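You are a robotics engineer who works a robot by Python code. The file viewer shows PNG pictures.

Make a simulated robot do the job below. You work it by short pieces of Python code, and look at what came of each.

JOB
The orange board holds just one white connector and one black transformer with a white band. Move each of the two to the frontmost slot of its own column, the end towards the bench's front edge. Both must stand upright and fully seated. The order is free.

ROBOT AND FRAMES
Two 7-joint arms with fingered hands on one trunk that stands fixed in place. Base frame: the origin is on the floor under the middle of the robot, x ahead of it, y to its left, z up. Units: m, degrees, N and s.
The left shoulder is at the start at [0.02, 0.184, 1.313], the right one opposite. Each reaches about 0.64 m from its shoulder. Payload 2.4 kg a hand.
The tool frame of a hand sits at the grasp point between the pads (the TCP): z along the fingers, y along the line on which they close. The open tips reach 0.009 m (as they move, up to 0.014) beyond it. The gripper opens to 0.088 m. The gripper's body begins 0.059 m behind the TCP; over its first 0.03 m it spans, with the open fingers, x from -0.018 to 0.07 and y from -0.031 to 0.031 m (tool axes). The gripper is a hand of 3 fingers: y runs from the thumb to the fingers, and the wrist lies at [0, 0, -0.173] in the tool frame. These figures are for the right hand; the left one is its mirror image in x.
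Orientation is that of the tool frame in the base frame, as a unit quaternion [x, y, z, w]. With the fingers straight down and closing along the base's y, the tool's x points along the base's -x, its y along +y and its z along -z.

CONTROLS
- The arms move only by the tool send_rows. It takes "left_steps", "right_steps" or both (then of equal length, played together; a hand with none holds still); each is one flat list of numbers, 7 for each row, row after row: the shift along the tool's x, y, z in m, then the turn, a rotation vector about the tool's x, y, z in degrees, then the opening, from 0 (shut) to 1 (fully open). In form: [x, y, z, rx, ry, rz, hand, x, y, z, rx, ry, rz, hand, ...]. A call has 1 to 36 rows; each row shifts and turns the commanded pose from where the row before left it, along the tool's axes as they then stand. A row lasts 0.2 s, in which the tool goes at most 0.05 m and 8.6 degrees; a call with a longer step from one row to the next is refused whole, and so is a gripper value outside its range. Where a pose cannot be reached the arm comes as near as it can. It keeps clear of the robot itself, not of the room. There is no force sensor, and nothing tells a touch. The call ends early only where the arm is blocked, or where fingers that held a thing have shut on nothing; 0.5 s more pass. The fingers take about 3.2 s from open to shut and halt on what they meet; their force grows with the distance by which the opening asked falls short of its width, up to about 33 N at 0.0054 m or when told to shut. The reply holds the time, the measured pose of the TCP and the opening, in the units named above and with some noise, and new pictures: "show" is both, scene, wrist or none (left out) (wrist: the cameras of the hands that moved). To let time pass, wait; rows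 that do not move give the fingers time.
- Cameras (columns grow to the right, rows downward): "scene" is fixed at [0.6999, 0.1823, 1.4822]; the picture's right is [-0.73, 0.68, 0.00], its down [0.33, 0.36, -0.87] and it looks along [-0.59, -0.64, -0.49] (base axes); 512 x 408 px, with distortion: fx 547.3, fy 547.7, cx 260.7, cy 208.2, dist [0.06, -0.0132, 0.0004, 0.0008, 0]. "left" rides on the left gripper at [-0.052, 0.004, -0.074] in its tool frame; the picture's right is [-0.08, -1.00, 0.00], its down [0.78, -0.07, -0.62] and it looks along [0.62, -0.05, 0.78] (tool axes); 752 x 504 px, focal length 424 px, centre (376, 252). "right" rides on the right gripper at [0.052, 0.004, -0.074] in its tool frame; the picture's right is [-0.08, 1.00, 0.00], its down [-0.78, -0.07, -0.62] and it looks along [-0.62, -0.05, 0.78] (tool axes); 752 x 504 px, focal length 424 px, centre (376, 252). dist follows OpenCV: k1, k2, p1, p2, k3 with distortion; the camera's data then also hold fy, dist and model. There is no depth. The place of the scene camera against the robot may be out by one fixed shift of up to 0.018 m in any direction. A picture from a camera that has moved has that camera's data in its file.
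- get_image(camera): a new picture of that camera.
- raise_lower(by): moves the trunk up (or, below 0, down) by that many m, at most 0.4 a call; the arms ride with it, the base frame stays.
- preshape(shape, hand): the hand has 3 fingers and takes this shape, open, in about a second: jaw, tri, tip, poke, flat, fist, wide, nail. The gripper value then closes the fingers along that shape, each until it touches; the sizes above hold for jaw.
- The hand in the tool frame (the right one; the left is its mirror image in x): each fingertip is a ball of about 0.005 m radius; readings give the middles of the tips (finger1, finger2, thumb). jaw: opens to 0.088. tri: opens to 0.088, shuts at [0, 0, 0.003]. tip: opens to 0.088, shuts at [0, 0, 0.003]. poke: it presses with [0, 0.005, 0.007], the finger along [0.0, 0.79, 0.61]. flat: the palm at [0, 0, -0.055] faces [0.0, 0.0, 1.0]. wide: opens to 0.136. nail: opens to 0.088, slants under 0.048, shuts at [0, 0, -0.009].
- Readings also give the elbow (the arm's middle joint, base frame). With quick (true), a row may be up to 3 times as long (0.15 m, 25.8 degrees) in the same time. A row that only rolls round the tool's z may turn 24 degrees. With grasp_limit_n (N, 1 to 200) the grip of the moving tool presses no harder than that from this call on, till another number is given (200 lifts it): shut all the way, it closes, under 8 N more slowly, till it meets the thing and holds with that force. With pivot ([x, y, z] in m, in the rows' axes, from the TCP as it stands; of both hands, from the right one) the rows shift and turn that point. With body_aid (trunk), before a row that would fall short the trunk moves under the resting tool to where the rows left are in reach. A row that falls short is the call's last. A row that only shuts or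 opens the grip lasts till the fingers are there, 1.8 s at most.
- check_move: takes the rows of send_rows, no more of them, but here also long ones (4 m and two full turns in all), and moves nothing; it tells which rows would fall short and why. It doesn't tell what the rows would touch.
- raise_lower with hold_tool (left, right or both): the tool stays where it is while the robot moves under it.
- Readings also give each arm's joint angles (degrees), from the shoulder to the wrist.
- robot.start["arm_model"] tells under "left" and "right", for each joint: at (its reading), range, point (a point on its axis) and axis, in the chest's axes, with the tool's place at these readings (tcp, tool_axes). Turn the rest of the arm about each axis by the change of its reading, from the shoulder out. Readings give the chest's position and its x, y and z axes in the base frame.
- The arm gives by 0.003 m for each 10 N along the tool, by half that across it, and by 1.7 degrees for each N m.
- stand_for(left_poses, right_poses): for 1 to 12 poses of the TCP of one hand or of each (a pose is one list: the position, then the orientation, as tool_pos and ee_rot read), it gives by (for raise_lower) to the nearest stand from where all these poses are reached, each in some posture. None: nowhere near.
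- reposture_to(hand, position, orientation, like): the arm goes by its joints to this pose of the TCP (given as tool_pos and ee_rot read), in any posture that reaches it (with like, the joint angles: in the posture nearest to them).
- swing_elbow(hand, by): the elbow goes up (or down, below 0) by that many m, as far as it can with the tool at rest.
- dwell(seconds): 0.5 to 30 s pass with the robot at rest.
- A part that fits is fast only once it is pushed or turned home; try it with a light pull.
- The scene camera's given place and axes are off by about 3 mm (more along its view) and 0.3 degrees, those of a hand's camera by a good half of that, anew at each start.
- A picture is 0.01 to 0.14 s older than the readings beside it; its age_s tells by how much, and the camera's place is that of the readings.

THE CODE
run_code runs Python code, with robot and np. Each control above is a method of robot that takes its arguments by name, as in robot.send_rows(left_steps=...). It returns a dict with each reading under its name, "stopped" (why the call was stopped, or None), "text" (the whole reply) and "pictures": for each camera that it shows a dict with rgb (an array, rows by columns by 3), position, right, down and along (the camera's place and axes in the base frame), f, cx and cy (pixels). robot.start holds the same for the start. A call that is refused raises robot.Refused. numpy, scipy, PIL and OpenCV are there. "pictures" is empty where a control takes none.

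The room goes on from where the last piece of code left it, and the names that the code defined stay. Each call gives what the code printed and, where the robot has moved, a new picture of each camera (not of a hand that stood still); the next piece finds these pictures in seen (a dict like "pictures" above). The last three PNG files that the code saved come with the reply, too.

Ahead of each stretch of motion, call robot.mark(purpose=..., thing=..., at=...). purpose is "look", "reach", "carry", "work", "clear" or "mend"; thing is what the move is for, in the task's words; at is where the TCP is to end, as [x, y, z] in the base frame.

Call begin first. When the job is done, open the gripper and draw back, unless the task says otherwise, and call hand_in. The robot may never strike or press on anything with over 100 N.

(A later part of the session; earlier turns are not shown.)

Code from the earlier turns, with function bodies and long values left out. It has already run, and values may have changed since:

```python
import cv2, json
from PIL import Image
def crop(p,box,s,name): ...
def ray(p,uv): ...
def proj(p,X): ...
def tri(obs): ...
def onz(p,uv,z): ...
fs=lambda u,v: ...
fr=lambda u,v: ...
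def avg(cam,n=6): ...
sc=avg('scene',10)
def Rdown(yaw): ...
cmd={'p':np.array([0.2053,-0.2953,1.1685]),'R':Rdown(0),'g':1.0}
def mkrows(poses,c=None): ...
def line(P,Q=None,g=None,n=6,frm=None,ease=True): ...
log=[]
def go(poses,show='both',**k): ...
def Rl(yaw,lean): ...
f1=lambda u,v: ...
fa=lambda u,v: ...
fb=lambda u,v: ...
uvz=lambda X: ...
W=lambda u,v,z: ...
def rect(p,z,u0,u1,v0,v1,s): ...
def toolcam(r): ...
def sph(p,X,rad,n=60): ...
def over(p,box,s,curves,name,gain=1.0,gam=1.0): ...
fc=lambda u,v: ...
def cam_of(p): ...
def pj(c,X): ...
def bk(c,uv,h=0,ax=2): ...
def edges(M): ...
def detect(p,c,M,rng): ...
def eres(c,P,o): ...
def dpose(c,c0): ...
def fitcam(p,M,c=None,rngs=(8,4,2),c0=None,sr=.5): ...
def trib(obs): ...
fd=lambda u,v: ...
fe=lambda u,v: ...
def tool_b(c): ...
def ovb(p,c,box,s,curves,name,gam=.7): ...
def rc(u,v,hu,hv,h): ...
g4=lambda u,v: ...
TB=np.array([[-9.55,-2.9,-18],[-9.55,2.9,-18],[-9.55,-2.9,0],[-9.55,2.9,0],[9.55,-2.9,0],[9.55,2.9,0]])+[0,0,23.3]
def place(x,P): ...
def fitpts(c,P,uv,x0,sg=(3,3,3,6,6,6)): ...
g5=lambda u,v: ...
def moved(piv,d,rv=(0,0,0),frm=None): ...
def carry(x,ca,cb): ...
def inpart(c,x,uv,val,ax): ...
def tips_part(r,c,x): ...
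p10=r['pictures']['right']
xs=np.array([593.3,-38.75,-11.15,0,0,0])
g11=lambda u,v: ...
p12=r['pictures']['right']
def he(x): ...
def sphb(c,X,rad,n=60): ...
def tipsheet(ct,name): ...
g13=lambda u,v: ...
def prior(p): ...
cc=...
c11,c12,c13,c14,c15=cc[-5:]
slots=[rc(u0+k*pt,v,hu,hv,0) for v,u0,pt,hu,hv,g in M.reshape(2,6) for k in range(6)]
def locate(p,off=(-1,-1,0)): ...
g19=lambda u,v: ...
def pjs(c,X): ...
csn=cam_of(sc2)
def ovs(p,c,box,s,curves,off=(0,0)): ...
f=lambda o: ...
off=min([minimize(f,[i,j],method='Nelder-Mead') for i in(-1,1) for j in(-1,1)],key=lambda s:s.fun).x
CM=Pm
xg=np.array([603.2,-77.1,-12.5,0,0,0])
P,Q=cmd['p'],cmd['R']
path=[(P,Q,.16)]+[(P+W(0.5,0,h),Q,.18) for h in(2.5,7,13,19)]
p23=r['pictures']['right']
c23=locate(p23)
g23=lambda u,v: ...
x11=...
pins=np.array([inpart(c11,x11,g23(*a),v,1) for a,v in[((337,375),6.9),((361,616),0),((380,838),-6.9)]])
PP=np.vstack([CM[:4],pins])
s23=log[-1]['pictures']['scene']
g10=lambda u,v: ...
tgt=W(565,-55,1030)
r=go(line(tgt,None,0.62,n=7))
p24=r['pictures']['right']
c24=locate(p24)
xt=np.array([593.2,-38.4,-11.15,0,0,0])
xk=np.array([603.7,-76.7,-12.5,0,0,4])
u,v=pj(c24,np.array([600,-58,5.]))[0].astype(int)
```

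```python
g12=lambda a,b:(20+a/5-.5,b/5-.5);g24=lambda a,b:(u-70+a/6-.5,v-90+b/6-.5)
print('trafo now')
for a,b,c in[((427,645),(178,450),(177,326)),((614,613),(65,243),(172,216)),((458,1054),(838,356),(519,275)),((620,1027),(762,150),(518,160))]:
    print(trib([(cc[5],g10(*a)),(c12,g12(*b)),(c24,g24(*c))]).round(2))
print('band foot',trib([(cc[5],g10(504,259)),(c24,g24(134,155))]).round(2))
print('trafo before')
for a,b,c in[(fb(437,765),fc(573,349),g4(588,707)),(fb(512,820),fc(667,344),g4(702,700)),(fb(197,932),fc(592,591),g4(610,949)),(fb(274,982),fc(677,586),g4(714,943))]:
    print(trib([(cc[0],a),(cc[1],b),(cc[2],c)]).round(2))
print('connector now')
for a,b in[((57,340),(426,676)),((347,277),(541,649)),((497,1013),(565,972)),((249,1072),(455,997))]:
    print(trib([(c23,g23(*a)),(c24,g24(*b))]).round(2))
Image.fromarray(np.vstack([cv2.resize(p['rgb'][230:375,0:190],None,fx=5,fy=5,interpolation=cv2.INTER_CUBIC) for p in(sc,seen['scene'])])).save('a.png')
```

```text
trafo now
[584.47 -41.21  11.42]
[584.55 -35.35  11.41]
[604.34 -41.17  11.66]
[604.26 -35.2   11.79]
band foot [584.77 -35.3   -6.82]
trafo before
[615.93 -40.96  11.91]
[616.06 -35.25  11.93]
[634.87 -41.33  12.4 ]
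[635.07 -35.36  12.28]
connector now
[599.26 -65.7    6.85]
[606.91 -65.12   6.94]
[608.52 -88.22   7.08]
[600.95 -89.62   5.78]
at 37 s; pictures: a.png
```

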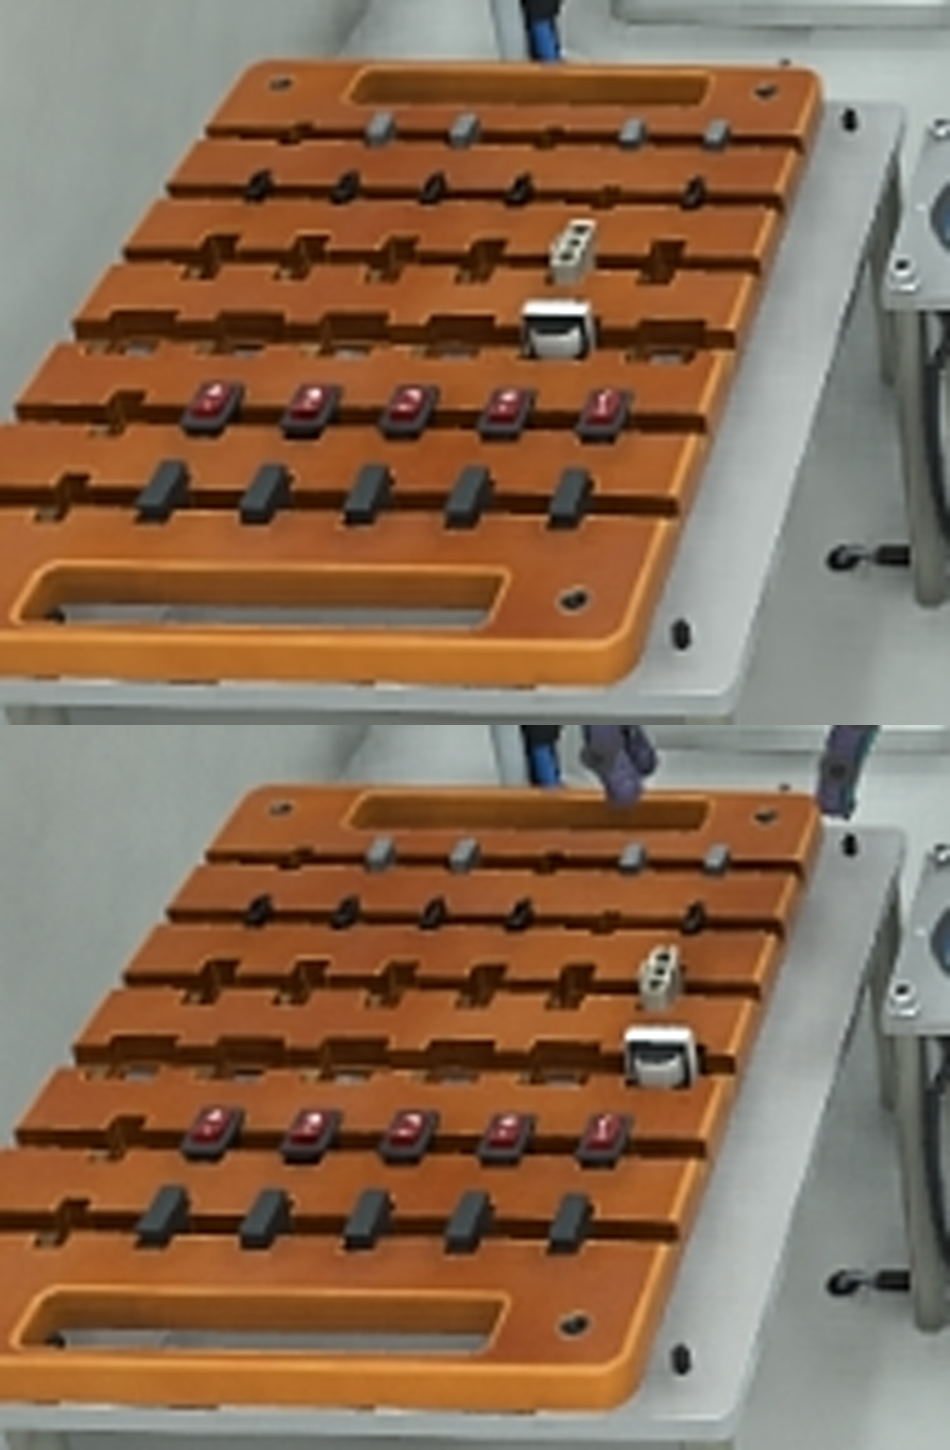

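Request:
hand_in()

```text
Handed in.
```

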